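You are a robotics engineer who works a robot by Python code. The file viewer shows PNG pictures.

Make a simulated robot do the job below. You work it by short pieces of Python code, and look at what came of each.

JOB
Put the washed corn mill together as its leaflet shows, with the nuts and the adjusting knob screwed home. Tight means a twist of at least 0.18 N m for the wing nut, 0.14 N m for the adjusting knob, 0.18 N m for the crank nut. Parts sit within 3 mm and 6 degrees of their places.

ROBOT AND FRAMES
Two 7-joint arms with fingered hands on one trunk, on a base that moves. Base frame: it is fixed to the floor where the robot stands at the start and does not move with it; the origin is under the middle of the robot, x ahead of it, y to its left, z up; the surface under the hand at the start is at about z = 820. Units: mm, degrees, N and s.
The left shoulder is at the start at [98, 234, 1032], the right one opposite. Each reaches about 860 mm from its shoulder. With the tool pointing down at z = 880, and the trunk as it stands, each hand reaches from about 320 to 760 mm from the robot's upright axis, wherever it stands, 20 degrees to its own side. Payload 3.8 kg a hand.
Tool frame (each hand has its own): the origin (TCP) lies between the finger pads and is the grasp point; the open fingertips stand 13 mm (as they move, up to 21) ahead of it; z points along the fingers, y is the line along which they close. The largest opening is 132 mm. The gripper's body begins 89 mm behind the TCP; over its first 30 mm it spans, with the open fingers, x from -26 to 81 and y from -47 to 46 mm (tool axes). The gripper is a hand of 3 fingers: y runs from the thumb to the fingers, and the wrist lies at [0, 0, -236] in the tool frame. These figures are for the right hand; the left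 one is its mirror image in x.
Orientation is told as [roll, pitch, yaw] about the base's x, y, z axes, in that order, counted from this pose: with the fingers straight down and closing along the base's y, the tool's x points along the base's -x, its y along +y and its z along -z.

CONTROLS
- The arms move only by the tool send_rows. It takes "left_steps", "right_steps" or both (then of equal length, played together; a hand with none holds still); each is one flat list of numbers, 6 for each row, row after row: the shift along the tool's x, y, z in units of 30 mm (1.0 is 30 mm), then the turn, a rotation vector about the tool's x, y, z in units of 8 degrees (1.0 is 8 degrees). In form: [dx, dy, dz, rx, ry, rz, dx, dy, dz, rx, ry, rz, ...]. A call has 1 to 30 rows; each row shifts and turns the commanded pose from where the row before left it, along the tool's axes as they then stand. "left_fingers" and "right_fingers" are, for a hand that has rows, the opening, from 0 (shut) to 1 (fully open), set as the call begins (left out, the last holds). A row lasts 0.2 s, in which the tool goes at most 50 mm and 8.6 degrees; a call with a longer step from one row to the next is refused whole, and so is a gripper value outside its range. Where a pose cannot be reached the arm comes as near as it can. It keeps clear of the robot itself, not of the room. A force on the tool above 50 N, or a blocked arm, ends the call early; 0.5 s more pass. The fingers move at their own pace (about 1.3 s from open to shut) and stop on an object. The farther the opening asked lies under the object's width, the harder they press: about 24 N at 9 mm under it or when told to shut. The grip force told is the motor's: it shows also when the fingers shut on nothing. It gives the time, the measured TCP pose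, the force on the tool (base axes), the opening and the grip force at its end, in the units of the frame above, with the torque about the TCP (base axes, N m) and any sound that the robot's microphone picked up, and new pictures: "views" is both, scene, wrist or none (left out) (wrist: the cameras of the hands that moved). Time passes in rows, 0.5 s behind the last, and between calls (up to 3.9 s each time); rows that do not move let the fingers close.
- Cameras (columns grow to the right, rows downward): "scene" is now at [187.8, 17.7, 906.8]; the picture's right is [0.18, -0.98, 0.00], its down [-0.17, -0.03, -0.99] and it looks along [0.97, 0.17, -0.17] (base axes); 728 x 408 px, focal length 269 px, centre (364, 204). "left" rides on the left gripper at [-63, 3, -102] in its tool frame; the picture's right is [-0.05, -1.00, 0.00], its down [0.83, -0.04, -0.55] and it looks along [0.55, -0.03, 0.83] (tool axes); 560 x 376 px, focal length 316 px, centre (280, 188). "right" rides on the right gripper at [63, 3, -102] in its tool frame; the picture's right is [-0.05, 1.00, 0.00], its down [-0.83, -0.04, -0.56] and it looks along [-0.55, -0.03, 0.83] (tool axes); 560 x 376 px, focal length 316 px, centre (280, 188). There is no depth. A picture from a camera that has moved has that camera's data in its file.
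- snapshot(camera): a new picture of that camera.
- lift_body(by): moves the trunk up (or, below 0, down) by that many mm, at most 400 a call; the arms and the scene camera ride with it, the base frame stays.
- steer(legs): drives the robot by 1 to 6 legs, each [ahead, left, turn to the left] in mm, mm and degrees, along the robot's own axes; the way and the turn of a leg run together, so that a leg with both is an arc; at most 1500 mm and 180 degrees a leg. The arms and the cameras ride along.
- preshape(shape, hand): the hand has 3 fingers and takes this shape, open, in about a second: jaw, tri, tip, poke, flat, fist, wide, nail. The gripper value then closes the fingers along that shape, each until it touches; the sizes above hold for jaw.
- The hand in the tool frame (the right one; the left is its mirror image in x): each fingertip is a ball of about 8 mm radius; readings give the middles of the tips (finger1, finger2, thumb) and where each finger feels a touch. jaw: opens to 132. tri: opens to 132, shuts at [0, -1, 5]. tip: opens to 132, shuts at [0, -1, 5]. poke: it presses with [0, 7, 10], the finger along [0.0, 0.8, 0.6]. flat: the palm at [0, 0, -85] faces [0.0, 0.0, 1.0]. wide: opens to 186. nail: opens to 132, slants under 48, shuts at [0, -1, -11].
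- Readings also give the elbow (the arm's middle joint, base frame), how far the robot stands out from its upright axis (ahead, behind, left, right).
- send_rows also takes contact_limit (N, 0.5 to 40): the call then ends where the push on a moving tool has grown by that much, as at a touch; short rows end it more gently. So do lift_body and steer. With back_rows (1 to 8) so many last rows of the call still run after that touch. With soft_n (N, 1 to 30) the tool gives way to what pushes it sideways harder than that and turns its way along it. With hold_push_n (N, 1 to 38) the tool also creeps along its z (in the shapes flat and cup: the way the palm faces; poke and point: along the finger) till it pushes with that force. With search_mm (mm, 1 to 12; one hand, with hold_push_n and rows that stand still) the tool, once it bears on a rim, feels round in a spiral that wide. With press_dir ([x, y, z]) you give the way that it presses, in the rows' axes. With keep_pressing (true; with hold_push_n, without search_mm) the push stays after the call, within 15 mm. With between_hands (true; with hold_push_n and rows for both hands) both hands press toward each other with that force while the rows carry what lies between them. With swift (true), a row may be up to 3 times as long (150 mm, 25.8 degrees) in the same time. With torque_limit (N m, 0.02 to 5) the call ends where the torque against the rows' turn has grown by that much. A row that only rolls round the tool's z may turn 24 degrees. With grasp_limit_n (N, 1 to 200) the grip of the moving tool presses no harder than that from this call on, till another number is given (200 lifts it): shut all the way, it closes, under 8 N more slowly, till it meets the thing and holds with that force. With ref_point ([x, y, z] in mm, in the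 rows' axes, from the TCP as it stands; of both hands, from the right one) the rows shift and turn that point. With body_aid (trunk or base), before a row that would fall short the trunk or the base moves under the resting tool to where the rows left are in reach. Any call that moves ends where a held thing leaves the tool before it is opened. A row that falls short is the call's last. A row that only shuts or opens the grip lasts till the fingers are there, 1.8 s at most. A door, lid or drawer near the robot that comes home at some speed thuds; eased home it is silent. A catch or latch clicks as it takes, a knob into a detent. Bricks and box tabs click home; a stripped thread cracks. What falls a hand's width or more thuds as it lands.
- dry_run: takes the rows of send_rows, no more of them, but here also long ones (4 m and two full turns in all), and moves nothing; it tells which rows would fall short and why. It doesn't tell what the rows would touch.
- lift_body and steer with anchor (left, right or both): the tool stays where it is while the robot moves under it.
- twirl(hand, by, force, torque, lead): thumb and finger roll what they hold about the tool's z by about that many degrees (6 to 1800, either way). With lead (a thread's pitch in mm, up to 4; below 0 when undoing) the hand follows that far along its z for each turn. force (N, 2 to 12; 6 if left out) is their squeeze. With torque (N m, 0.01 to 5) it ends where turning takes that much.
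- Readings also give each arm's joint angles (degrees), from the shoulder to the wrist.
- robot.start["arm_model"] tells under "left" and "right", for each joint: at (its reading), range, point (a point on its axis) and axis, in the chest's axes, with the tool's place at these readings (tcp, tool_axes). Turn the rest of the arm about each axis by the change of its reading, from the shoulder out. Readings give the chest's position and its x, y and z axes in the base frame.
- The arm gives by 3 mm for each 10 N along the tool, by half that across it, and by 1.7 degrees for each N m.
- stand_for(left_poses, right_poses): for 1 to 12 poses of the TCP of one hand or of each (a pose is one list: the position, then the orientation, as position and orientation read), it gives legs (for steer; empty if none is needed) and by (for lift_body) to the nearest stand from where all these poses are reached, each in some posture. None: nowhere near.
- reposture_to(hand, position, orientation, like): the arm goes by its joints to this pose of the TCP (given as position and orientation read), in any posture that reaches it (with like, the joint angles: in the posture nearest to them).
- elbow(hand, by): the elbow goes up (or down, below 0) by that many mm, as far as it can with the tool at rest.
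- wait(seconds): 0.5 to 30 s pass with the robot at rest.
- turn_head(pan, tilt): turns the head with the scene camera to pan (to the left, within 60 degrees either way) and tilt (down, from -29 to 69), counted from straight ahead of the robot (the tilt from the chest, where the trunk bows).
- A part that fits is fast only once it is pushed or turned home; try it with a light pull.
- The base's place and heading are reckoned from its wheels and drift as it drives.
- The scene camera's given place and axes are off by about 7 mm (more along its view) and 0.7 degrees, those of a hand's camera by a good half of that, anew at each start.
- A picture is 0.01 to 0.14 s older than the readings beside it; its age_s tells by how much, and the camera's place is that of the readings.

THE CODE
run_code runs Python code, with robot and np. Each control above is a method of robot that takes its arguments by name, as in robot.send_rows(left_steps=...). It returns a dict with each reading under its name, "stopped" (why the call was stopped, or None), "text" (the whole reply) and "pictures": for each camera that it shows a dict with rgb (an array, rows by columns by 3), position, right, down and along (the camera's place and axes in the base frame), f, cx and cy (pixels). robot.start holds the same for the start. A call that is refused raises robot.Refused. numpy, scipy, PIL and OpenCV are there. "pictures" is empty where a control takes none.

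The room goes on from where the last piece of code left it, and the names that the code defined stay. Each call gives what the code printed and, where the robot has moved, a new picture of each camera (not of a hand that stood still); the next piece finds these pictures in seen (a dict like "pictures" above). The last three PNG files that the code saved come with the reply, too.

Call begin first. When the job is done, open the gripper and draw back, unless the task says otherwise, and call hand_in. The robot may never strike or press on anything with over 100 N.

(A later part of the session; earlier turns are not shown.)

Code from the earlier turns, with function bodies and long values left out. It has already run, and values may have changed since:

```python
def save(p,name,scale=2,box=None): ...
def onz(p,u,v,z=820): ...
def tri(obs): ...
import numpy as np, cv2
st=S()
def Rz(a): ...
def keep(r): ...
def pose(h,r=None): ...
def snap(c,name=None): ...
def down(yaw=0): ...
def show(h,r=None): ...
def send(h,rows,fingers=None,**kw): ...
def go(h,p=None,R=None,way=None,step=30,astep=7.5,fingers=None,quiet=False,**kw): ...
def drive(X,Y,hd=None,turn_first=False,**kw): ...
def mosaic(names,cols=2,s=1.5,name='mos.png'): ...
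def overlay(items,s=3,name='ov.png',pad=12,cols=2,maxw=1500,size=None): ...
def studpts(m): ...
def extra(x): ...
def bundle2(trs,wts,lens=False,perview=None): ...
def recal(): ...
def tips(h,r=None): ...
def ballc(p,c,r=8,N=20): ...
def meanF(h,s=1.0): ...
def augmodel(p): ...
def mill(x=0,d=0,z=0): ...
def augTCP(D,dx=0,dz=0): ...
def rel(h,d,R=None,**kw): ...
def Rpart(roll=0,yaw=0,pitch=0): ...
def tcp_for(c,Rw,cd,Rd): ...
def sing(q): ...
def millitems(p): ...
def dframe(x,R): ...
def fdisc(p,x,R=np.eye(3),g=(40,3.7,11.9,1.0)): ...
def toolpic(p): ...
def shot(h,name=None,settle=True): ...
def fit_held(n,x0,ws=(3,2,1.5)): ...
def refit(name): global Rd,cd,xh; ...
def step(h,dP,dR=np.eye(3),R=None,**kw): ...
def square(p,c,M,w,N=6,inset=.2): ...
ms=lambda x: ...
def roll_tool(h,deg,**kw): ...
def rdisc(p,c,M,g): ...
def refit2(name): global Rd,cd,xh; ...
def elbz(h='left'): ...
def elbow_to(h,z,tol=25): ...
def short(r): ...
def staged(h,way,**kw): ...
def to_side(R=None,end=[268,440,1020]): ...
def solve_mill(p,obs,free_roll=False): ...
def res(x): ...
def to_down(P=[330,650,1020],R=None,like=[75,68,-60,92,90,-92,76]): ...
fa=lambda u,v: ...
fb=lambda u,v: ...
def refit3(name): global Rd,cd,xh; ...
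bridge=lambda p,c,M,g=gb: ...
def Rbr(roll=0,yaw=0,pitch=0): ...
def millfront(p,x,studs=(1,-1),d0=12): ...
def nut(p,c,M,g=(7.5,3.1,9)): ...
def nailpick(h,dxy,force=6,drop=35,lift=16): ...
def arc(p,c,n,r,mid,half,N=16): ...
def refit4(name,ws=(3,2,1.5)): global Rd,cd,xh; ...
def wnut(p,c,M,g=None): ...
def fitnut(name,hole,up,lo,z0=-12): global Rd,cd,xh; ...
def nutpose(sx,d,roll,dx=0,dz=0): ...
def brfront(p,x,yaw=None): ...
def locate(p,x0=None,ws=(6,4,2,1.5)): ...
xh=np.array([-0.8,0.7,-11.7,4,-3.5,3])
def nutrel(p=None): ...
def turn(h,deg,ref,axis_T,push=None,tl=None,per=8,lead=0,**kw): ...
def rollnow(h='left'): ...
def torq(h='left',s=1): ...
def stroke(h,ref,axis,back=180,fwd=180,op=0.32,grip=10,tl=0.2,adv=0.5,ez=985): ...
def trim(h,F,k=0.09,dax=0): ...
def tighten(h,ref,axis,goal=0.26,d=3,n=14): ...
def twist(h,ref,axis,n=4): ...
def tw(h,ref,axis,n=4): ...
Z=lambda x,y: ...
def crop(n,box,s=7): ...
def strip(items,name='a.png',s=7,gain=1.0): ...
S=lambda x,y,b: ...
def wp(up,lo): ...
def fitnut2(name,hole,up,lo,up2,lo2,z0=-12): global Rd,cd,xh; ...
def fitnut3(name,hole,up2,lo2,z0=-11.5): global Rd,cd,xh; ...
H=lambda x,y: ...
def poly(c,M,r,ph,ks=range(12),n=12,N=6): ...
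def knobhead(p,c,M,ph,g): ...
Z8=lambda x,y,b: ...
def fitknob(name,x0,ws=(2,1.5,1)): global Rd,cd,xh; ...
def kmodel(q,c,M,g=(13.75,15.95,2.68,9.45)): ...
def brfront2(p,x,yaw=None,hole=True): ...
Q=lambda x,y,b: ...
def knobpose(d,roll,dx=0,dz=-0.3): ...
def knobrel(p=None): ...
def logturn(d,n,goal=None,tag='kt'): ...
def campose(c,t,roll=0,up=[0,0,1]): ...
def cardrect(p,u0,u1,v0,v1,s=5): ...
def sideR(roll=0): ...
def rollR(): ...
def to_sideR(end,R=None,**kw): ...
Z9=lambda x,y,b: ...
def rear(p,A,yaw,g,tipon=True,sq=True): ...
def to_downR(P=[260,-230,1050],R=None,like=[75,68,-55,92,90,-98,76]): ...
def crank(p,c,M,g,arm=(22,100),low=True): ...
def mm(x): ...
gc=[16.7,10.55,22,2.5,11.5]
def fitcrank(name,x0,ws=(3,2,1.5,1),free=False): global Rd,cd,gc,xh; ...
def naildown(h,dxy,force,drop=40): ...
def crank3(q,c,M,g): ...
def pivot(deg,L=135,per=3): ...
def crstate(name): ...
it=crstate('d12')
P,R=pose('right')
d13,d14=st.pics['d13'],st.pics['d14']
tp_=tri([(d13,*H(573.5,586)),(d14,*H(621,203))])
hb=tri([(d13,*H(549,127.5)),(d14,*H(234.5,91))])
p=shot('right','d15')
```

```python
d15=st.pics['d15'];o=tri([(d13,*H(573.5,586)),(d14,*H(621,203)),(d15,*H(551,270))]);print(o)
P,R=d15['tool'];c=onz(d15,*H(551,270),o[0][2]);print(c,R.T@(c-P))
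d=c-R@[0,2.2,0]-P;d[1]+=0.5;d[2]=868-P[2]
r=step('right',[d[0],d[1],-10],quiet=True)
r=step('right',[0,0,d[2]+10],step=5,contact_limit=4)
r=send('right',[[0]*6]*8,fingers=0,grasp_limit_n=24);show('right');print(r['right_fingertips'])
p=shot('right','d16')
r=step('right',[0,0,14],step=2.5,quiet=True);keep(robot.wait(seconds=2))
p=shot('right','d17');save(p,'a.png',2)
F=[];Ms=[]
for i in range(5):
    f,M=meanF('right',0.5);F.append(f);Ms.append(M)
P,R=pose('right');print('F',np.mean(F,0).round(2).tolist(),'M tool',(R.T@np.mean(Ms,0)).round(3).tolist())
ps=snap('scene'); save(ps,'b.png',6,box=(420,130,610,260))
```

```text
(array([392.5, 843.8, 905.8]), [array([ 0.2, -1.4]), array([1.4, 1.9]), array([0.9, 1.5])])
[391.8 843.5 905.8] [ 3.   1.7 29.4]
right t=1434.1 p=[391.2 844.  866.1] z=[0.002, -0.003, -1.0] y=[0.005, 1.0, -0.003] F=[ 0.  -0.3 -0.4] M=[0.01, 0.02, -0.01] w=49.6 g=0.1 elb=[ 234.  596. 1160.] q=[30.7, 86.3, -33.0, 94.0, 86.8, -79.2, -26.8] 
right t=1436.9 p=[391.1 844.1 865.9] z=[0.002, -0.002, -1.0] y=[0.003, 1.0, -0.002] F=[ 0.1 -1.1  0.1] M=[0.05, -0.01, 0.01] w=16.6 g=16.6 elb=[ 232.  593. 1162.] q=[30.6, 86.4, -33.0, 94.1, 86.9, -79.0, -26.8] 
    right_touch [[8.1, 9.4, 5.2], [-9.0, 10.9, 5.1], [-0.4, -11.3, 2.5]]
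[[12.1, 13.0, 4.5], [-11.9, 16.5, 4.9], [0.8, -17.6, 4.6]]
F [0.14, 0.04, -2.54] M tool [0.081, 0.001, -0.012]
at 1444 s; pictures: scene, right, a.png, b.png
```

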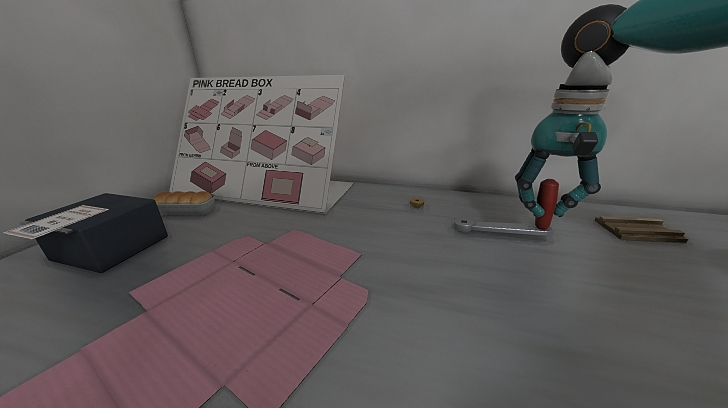

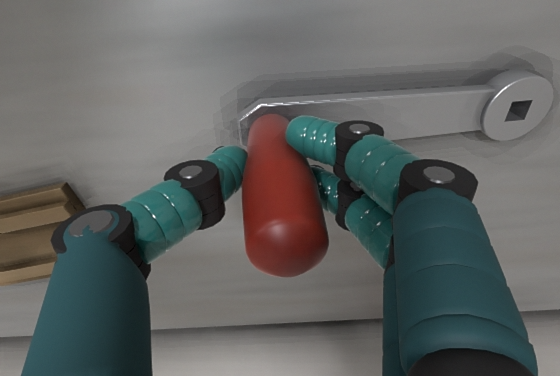

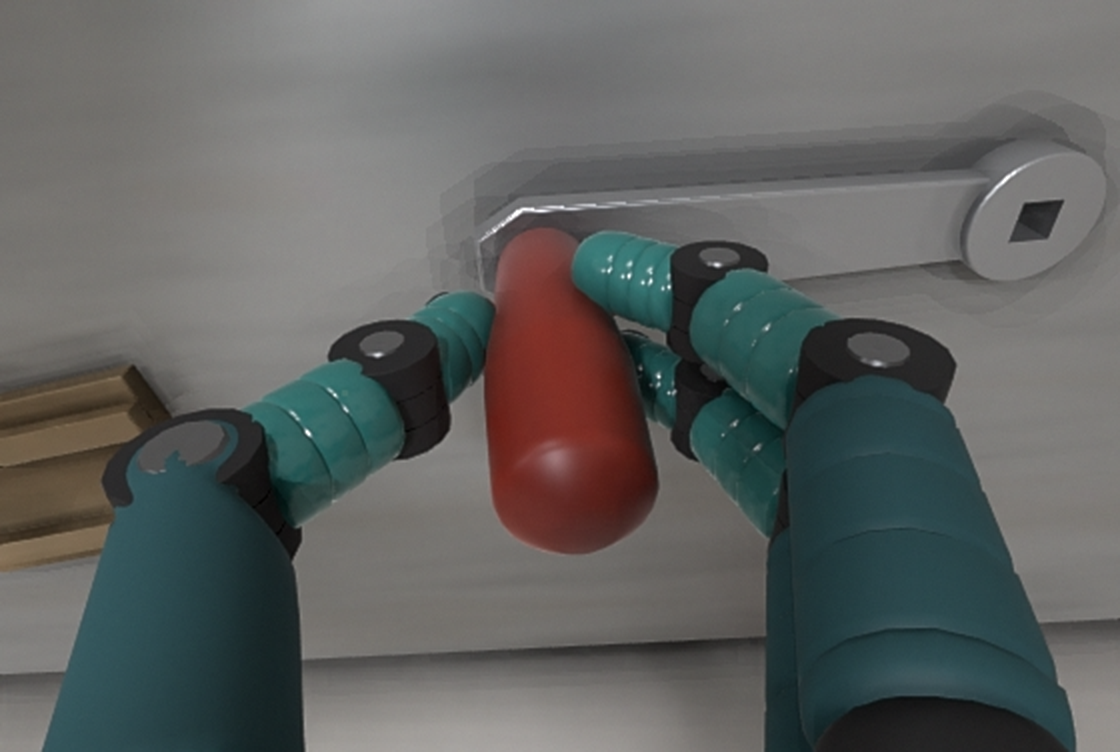

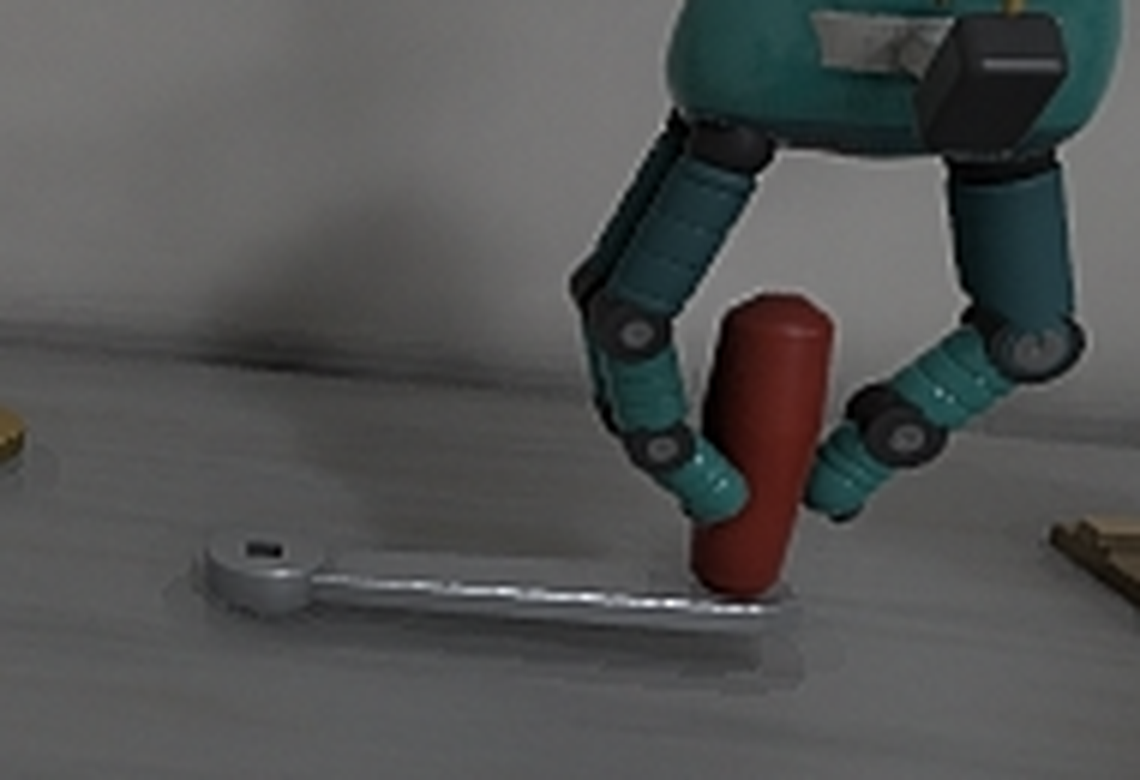

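```python
r=step('right',[0,0,20],step=3,quiet=True);keep(robot.wait(seconds=2));p=shot('right','d18')
r=step('right',[0,0,20],step=3,quiet=True);keep(robot.wait(seconds=5));p=shot('right','d19')
F=[];Ms=[]
for i in range(5):
    f,M=meanF('right',0.5);F.append(f);Ms.append(M)
P,R=pose('right');print('F',np.mean(F,0).round(2).tolist(),'M tool',(R.T@np.mean(Ms,0)).round(3).tolist(),st.last['right_grip_force'],st.last['right_touch'])
mosaic(['d16','d17','d18','d19'],cols=2,s=1.3)
ps=snap('scene'); save(ps,'b.png',6,box=(420,130,610,260))
```

```text
F [0.06, -0.23, -1.88] M tool [0.078, 0.01, 0.008] 24.0 [[7.7, 8.7, 3.2], [-8.7, 11.0, 5.2], [-0.5, -12.2, 3.9]]
at 1458 s; pictures: scene, right, mos.png, b.png
```

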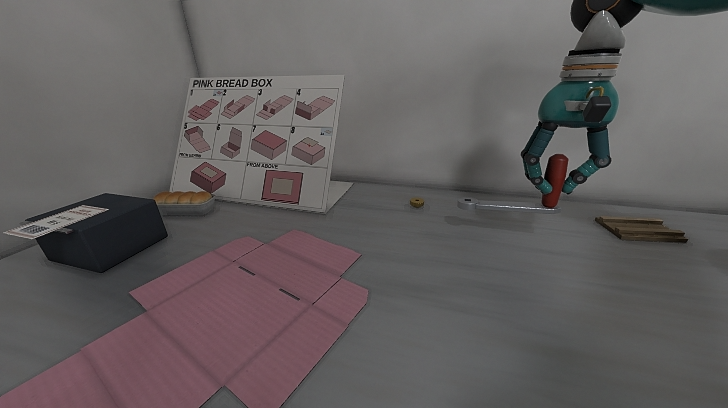

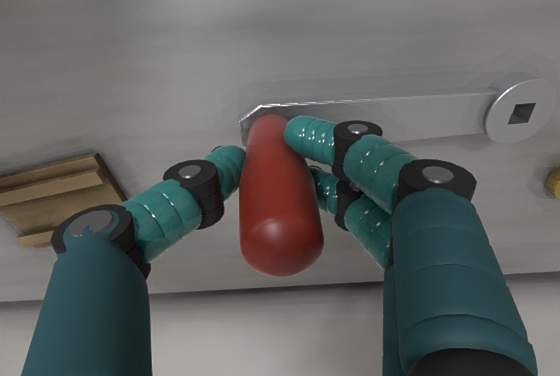

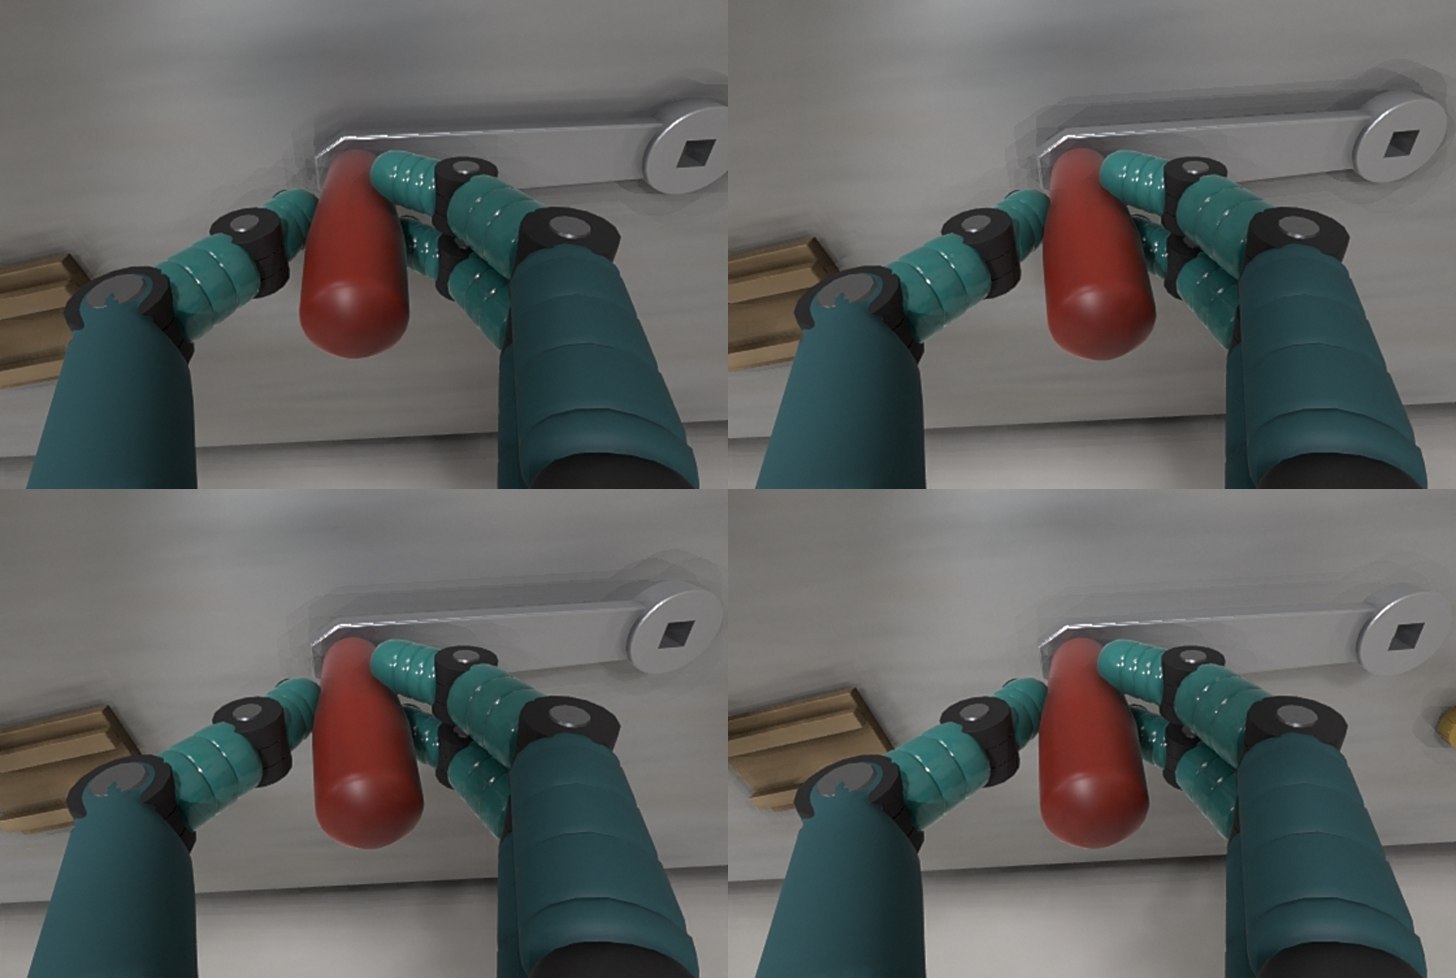

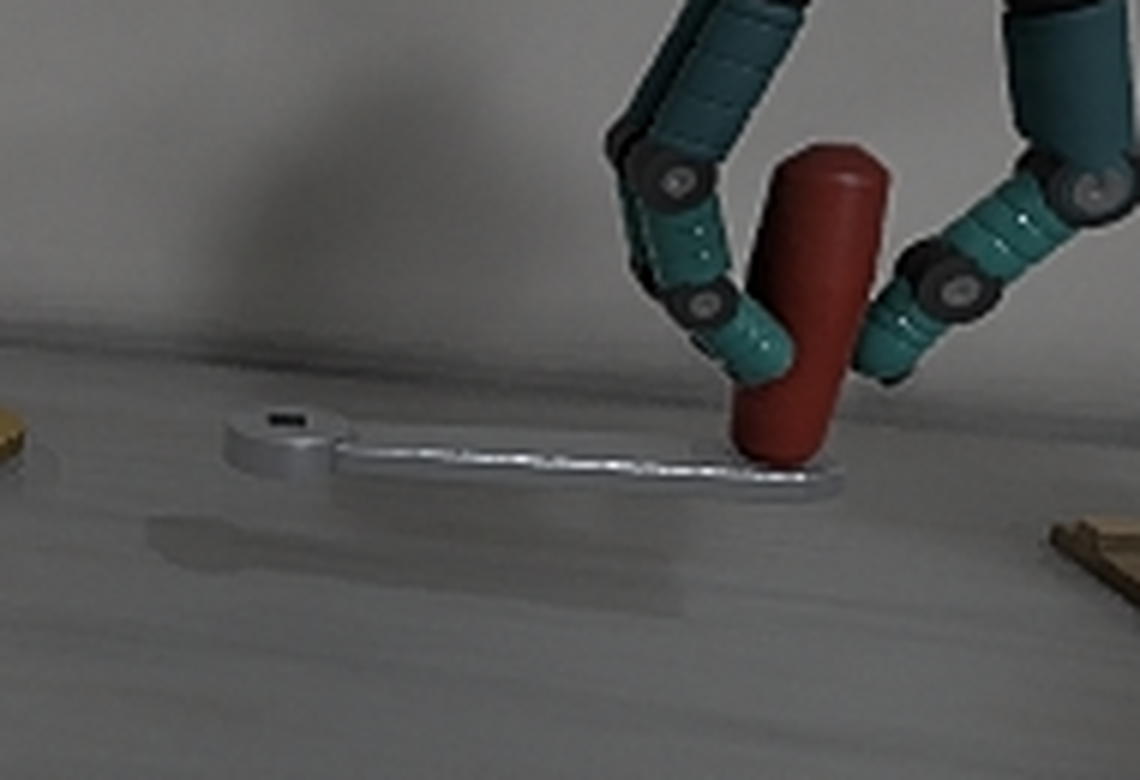

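```python
r=go('right',way=[([400,845,980],down(0)),([475,850,1015],down(0))],step=10); 
r=drive(-300,890,48); show('right')
r=keep(robot.turn_head(pan=-55,tilt=22))
r=drive(-300,500,48); show('right')
ps=snap('scene'); save(ps,'a.png',2)
```

```text
right t=1461.3 p=[ 473.7  848.8 1015.4] z=[0.005, -0.004, -1.0] y=[0.005, 1.0, -0.003] F=[ 0.3  0.5 -2.2] M=[-0.09, 0.01, 0.02] w=16.0 g=24.0 elb=[ 259.  653. 1191.] q=[55.6, 82.8, -33.5, 70.4, 85.8, -101.4, -41.6] 
    right_touch [[8.2, 9.1, 3.7], [-9.2, 11.1, 4.1], [-1.5, -11.3, 3.1]]
base [-296.4  891.9   48.3] None [507.0, 280.0, 592.0, 615.0]
right t=1462.9 p=[ 422.9  847.9 1014.2] z=[0.005, -0.005, -1.0] y=[0.007, 1.0, -0.005] F=[ 0.6  0.  -2.5] M=[-0.08, -0.01, 0.03] w=16.0 g=23.8 elb=[ 203.  649. 1195.] q=[55.5, 82.9, -33.4, 70.6, 85.7, -101.3, -41.5] 
    right_touch [[8.3, 9.2, 4.5], [-9.9, 11.5, 5.2], [-0.9, -13.0, 4.1]]
base [-303.3  496.7   48.5] None [505.0, 280.0, 591.0, 616.0]
right t=1466.9 p=[ 415.8  453.3 1015. ] z=[0.007, -0.004, -1.0] y=[0.002, 1.0, -0.003] F=[ 0.3 -0.7 -2.1] M=[-0.07, 0.01, 0.04] w=16.0 g=23.9 elb=[ 199.  259. 1194.] q=[55.5, 82.9, -33.4, 70.6, 85.8, -101.2, -41.5] 
    right_touch [[8.4, 8.8, 3.8], [-9.6, 10.6, 4.9], [0.0, -12.1, 4.0]]
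at 1467 s; pictures: scene, right, left, a.png
```

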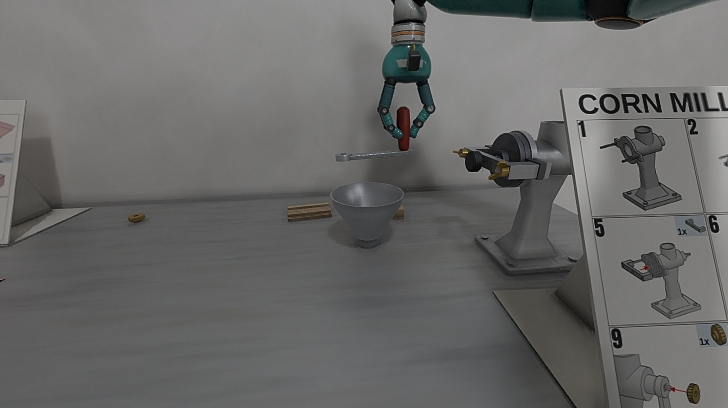

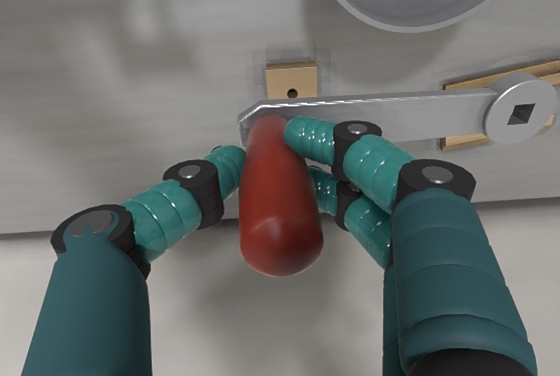

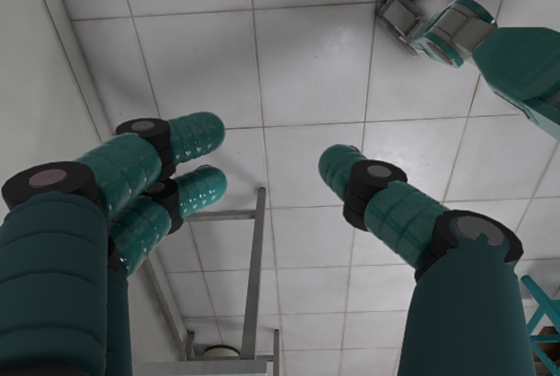

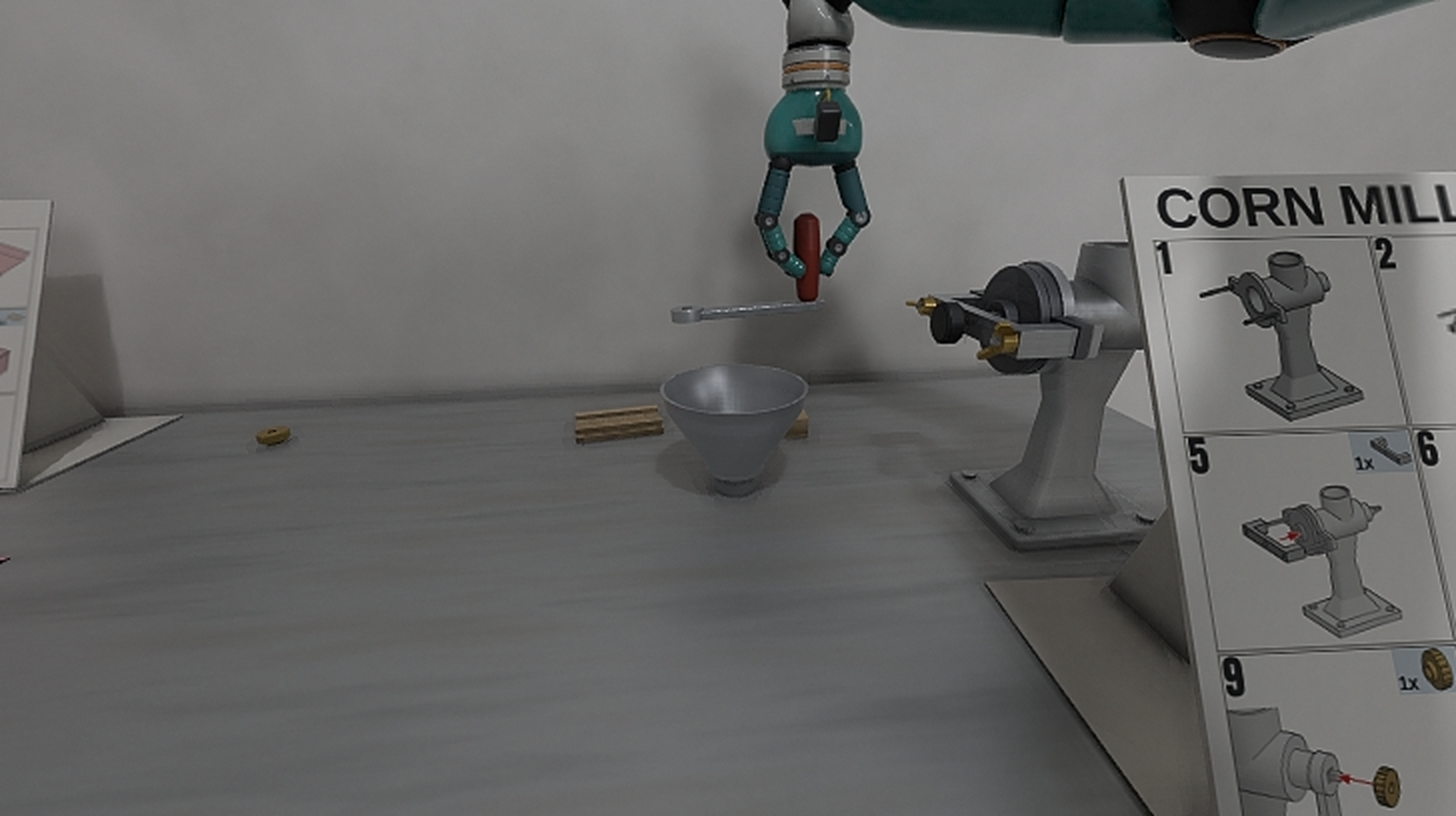

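```python
p=shot('right','d20');print('block hole',onz(p,292.5,93,843))
r=drive(-300,140,48); show('right')
p=shot('right','d21');save(p,'a.png',2)
r=drive(-280,-150,50,anchor='right'); show('right')
ps=snap('scene'); save(ps,'b.png',2)
```

```text
block hole [439.9 470.  843. ]
base [-304.3  143.1   48. ] None [507.0, 280.0, 593.0, 614.0]
right t=1470.3 p=[ 416.    99.  1016.1] z=[0.01, -0.004, -1.0] y=[0.007, 1.0, -0.003] F=[-0.1  0.2 -2.2] M=[-0.06, 0.03, 0.02] w=16.0 g=24.0 elb=[ 196.  -99. 1193.] q=[55.5, 82.9, -33.4, 70.6, 85.8, -101.3, -41.5] 
    right_touch [[7.4, 9.0, 4.2], [-9.5, 11.6, 4.4], [-1.8, -12.3, 4.4]]
base [-283.7  -93.9   48. ] None [670.0, 280.0, 592.0, 454.0]
  > cut short: leg 1
right t=1476.5 p=[ 416.    98.7 1014.9] z=[0.007, -0.002, -1.0] y=[0.005, 1.0, -0.002] F=[ 0.8 -0.5 -3.3] M=[-0.04, -0.04, -0.01] w=16.0 g=24.0 elb=[ 205. -108. 1200.] q=[85.7, 46.4, -44.9, 33.7, 67.9, -101.9, -39.8] 
    right_touch [[8.8, 10.1, 3.9], [-9.1, 11.4, 4.7], [-1.8, -11.4, 4.6]]
at 1477 s; pictures: scene, right, left, a.png, b.png
```

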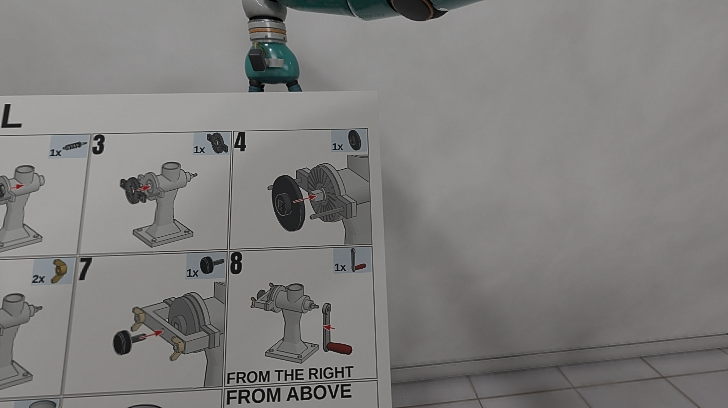

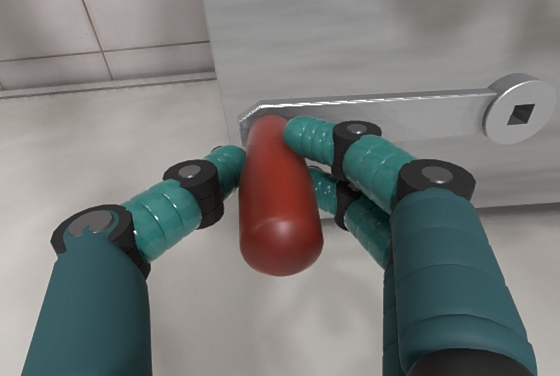

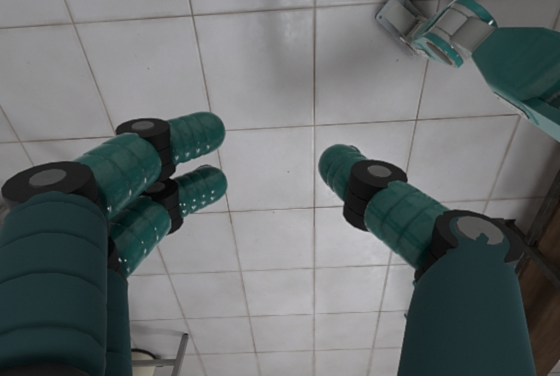

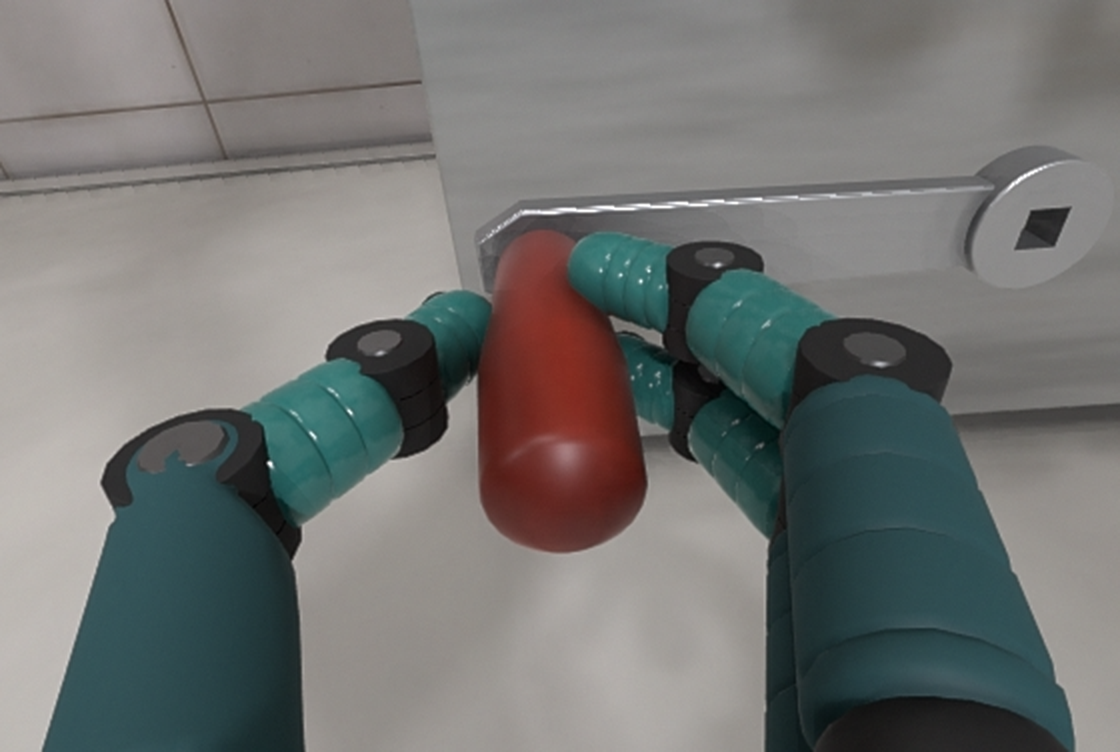

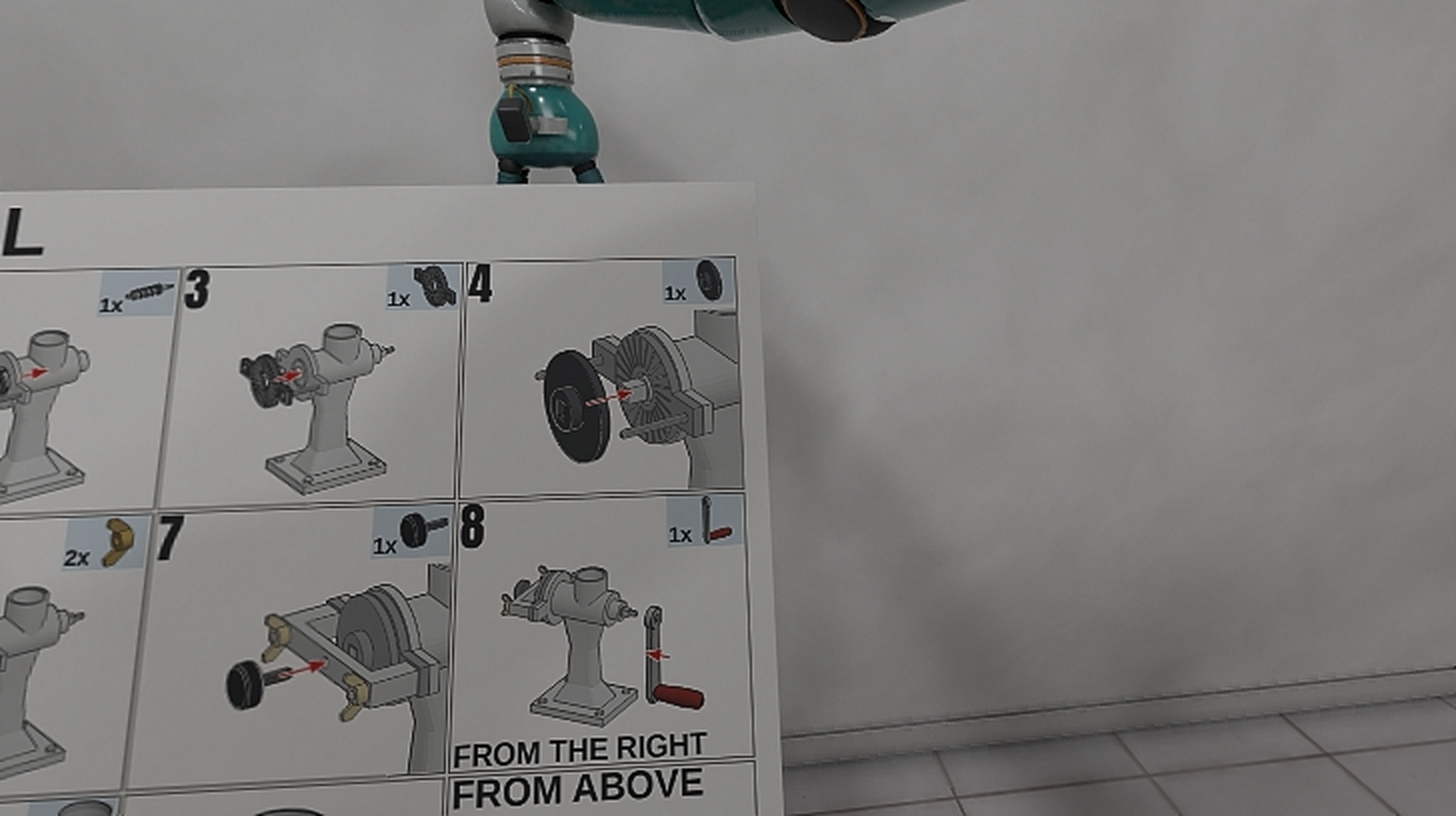

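```python
p=st.pics['d21'];print('edge',onz(p,*H(410,0),819.5),onz(p,*H(462,288),819.5),'back',onz(p,*H(1100,406),819.5))
r=drive(-284,-290,48); show('right')
r=go('right',[400,-130,1015],down(0),step=10,quiet=True)
r=drive(-130,-335,54,anchor='right'); show('right')
r=drive(5,-335,60,anchor='right'); show('right'); show('left')
r=keep(robot.turn_head(pan=0,tilt=22))
ps=snap('scene'); save(ps,'b.png',2)
```

```text
edge [367.   42.3 819.5] [498.1  45.2 819.5] back [596.2 415.  819.5]
base [-287.1 -297.5   48.4] None [670.0, 280.0, 592.0, 455.0]
right t=1478.7 p=[ 416.   -98.3 1015.4] z=[0.009, -0.0, -1.0] y=[0.003, 1.0, -0.0] F=[ 0.  -0.6 -3.1] M=[-0.05, -0.0, 0.0] w=16.0 g=25.0 elb=[ 203. -305. 1200.] q=[85.7, 46.4, -44.9, 33.6, 67.9, -101.9, -39.8] 
    right_touch [[7.4, 8.7, 3.7], [-9.4, 10.6, 5.3], [-0.3, -12.4, 3.9]]
base [-127.3 -331.7   53.7] None [533.0, 280.0, 592.0, 544.0]
right t=1484.8 p=[ 397.5 -128.7 1015.5] z=[0.002, -0.003, -1.0] y=[-0.003, 1.0, -0.003] F=[-0.9  0.4 -2.3] M=[-0.1, -0.0, 0.0] w=16.0 g=23.9 elb=[ 398. -408. 1147.] q=[64.5, 61.0, -33.0, 95.0, 81.2, -112.2, 5.2] 
    right_touch [[8.0, 9.1, 3.8], [-8.4, 11.4, 5.5], [-1.2, -11.8, 4.1]]
base [   1.8 -337.3   60. ] None [436.0, 280.0, 593.0, 548.0]
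right t=1489.1 p=[ 397.6 -128.2 1015.8] z=[-0.002, -0.002, -1.0] y=[-0.005, 1.0, -0.002] F=[-0.5 -0.6 -1.9] M=[-0.04, 0.01, 0.01] w=15.6 g=23.7 elb=[ 532. -364. 1128.] q=[59.8, 60.8, -29.4, 120.0, 89.3, -114.9, 35.4] 
    right_touch [[7.4, 9.4, 3.3], [-9.1, 11.6, 5.1], [-1.2, -11.8, 4.9]]
left t=1489.1 p=[ -82.5  141.1 1059.8] z=[0.0, -0.002, -1.0] y=[-0.136, 0.991, -0.002] F=[ 0.2  0.4 -0.6] M=[0.01, -0.02, -0.01] w=35.9 g=0.0 elb=[-367.   72. 1246.] q=[74.9, 86.6, -49.2, 118.0, 104.2, -98.3, 89.0] 
    right_touch [[7.4, 9.4, 3.3], [-9.1, 11.6, 5.1], [-1.2, -11.8, 4.9]]
at 1491 s; pictures: scene, right, left, b.png
```

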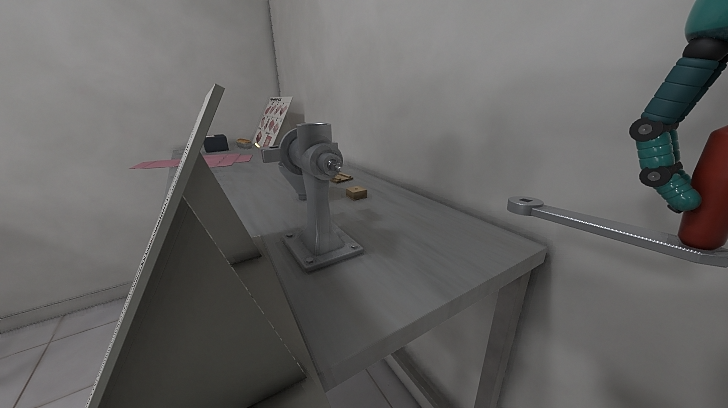

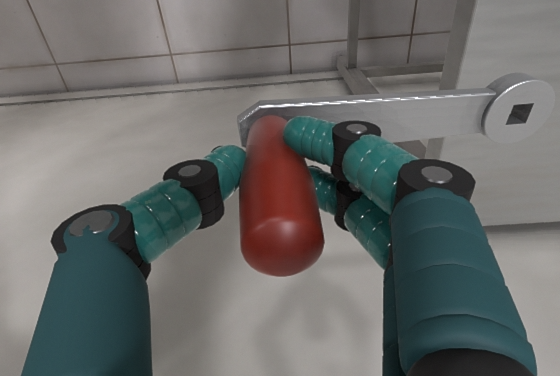

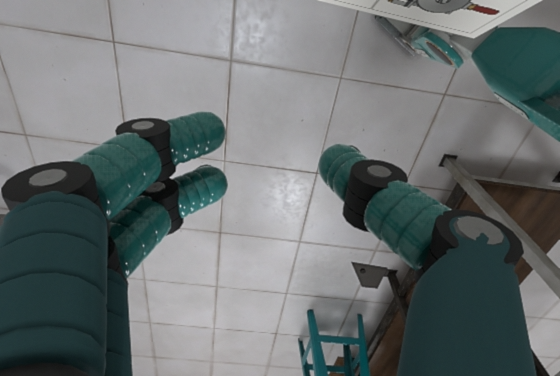

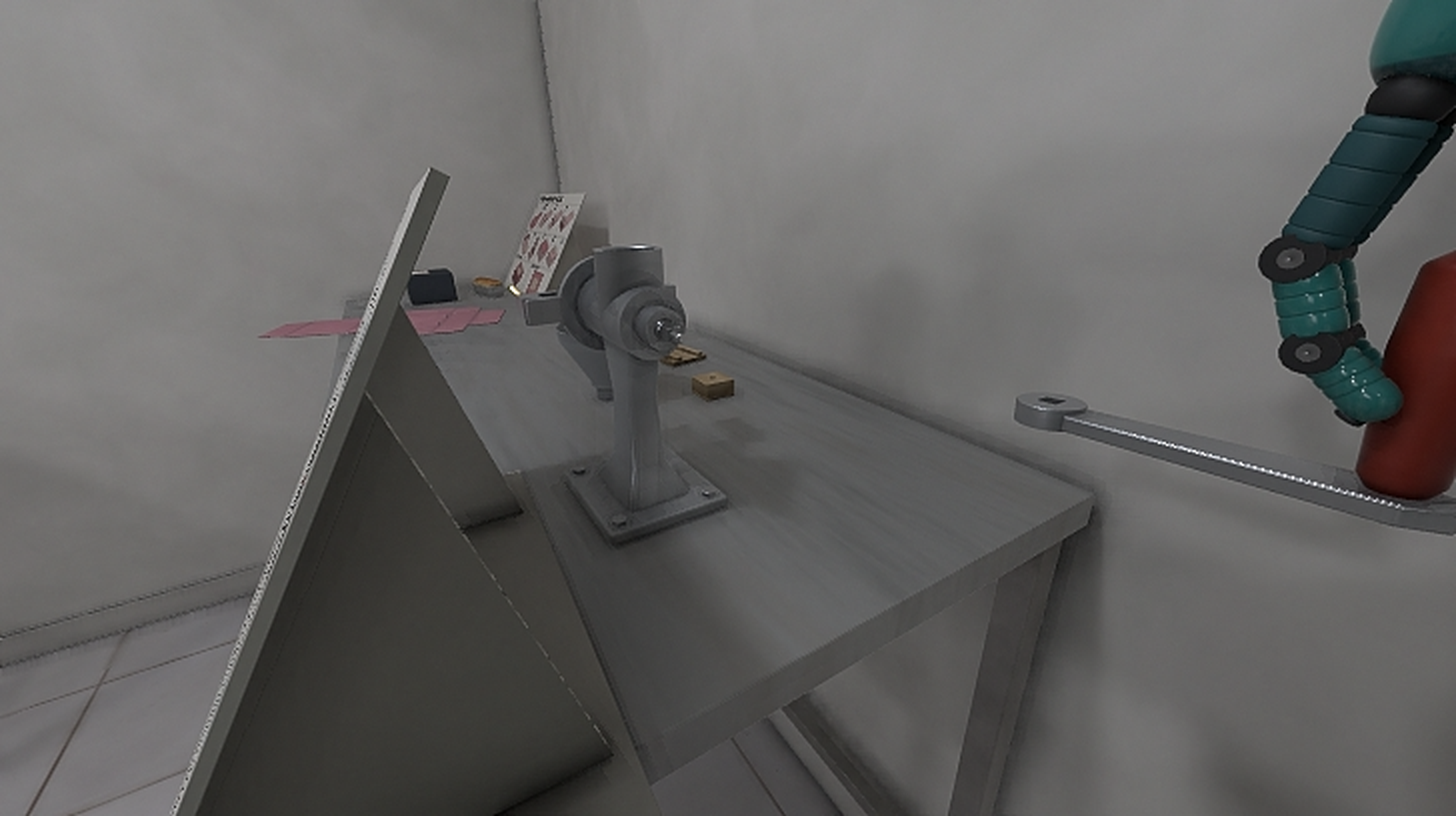

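```python
r=go('right',[390,85,985],down(0),step=10)
r=drive(8,-332,68,anchor='right'); show('right')
r=go('right',[390,85,900],down(0),step=8)
p=shot('right','d22');save(p,'a.png',2)
ps=snap('scene'); save(ps,'b.png',2)
```

```text
right t=1495.4 p=[389.7  84.8 985.1] z=[0.003, 0.0, -1.0] y=[-0.005, 1.0, 0.0] F=[ 0.6 -0.2 -2.3] M=[-0.04, 0.0, -0.01] w=15.6 g=23.7 elb=[ 451. -204. 1183.] q=[86.4, 37.3, -59.1, 68.7, 82.0, -98.9, 17.1] 
    right_touch [[8.4, 10.1, 3.7], [-9.0, 10.8, 5.0], [-1.4, -11.9, 4.2]]
base [  10.6 -327.9   67.9] None [588.0, 280.0, 592.0, 468.0]
right t=1497.6 p=[391.3  84.4 984.5] z=[0.002, -0.003, -1.0] y=[-0.002, 1.0, -0.003] F=[-0.1 -0.4 -2.6] M=[-0.07, -0.01, 0.01] w=16.2 g=23.4 elb=[ 489. -195. 1177.] q=[80.8, 50.1, -57.0, 82.1, 84.7, -99.2, 25.0] 
    right_touch [[8.3, 8.6, 4.3], [-9.5, 11.0, 5.2], [-0.3, -11.1, 4.2]]
right t=1500.3 p=[389.8  84.7 900. ] z=[0.002, -0.003, -1.0] y=[-0.002, 1.0, -0.003] F=[ 0.  -0.6 -3. ] M=[-0.09, 0.03, 0.02] w=16.2 g=23.9 elb=[ 484. -196. 1136.] q=[73.7, 47.2, -59.6, 80.8, 78.9, -91.8, 24.0] 
    right_touch [[8.3, 9.5, 3.4], [-9.2, 10.8, 4.6], [-0.7, -12.5, 4.6]]
at 1501 s; pictures: scene, right, left, a.png, b.png
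```

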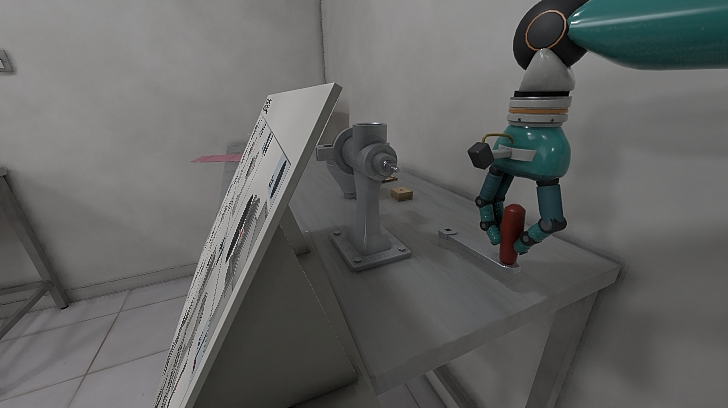

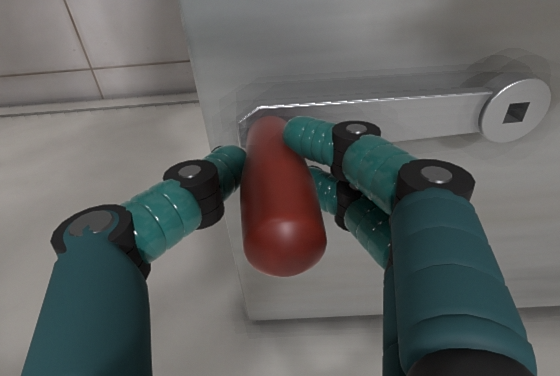

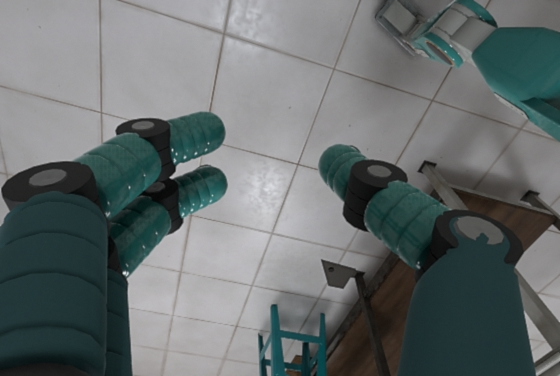

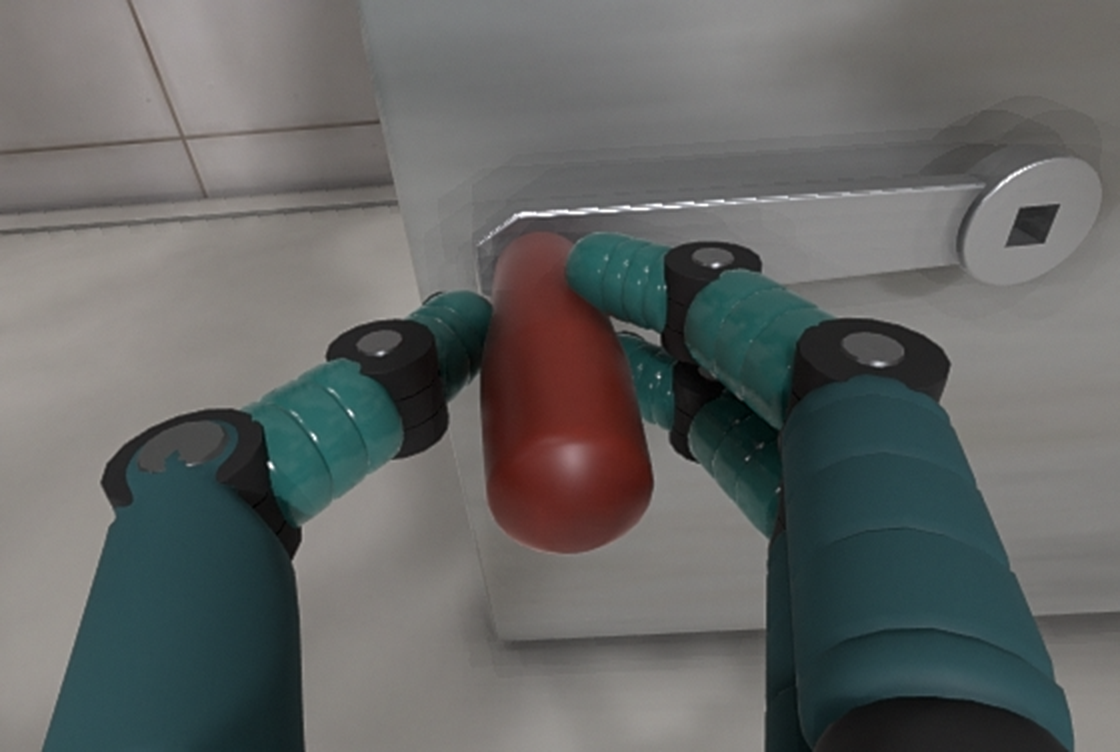

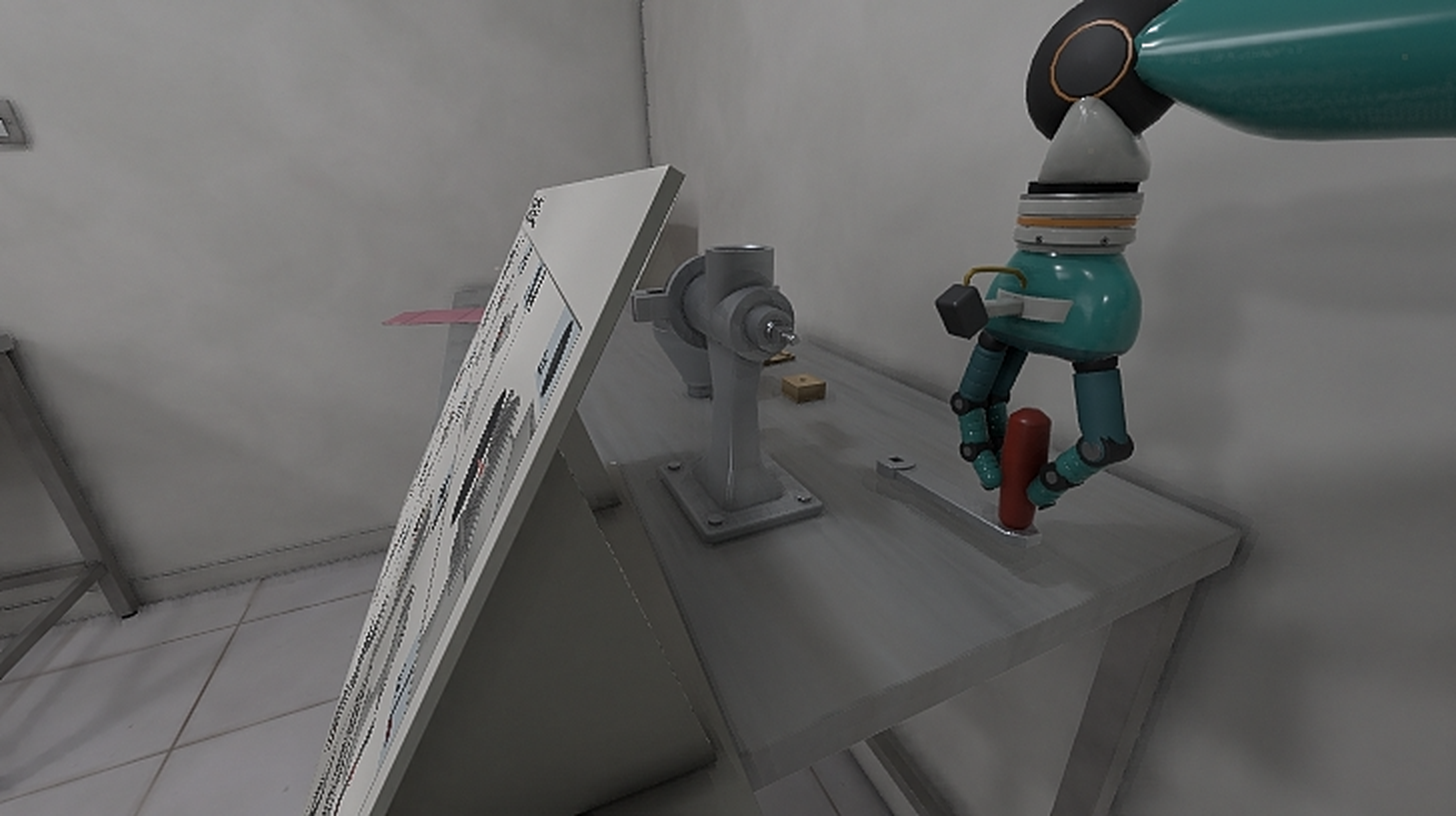

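```python
p=st.pics['d22'];print('edge',onz(p,*H(360,0),819.5),onz(p,*H(503,641),819.5))
r=step('right',[-5,8,-22],step=4,quiet=True)
r=step('right',[0,0,-16],step=1.5,contact_limit=4)
r=send('right',[[0]*6]*4,fingers=0.36)
r=step('right',[0,0,75],step=10,quiet=True)
r=go('right',[383,160,945],down(-45),step=15,astep=7,quiet=True)
r=go('right',[383,200,900],down(-90),step=15,astep=7); 
r=keep(robot.preshape(shape='nail',hand='right'))
r=send('right',[[0]*6]*5,fingers=0.34)
p=shot('right','d23');save(p,'a.png',2)
```

```text
edge [334.1  39.8 819.5] [608.5  50.9 819.5]
right t=1504.8 p=[384.4  92.3 866.3] z=[0.002, 0.002, -1.0] y=[-0.003, 1.0, 0.002] F=[-0.4 -0.8 -1. ] M=[0.07, -0.0, -0.01] w=16.9 g=24.4 elb=[ 477. -195. 1116.] q=[71.7, 44.3, -60.7, 77.8, 76.3, -88.7, 23.2] STOP stopped in row 11 (right hand): the force on the tool changed by as much as was asked; the commanded pose now lies on the row's line, as far along as the tool got
    right_touch [[7.7, 8.0, 3.9], [-9.3, 11.0, 4.5], [-0.7, -12.8, 4.3]]
right t=1512.2 p=[383.8 200.9 900. ] z=[0.003, 0.002, -1.0] y=[1.0, 0.002, 0.003] F=[-1.4  0.4  0.5] M=[-0.02, -0.0, -0.02] w=47.1 g=0.0 elb=[ 350.  -97. 1155.] q=[86.8, 19.5, -56.2, 25.0, 71.5, -88.2, 88.6]
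at 1516 s; pictures: scene, right, a.png
```

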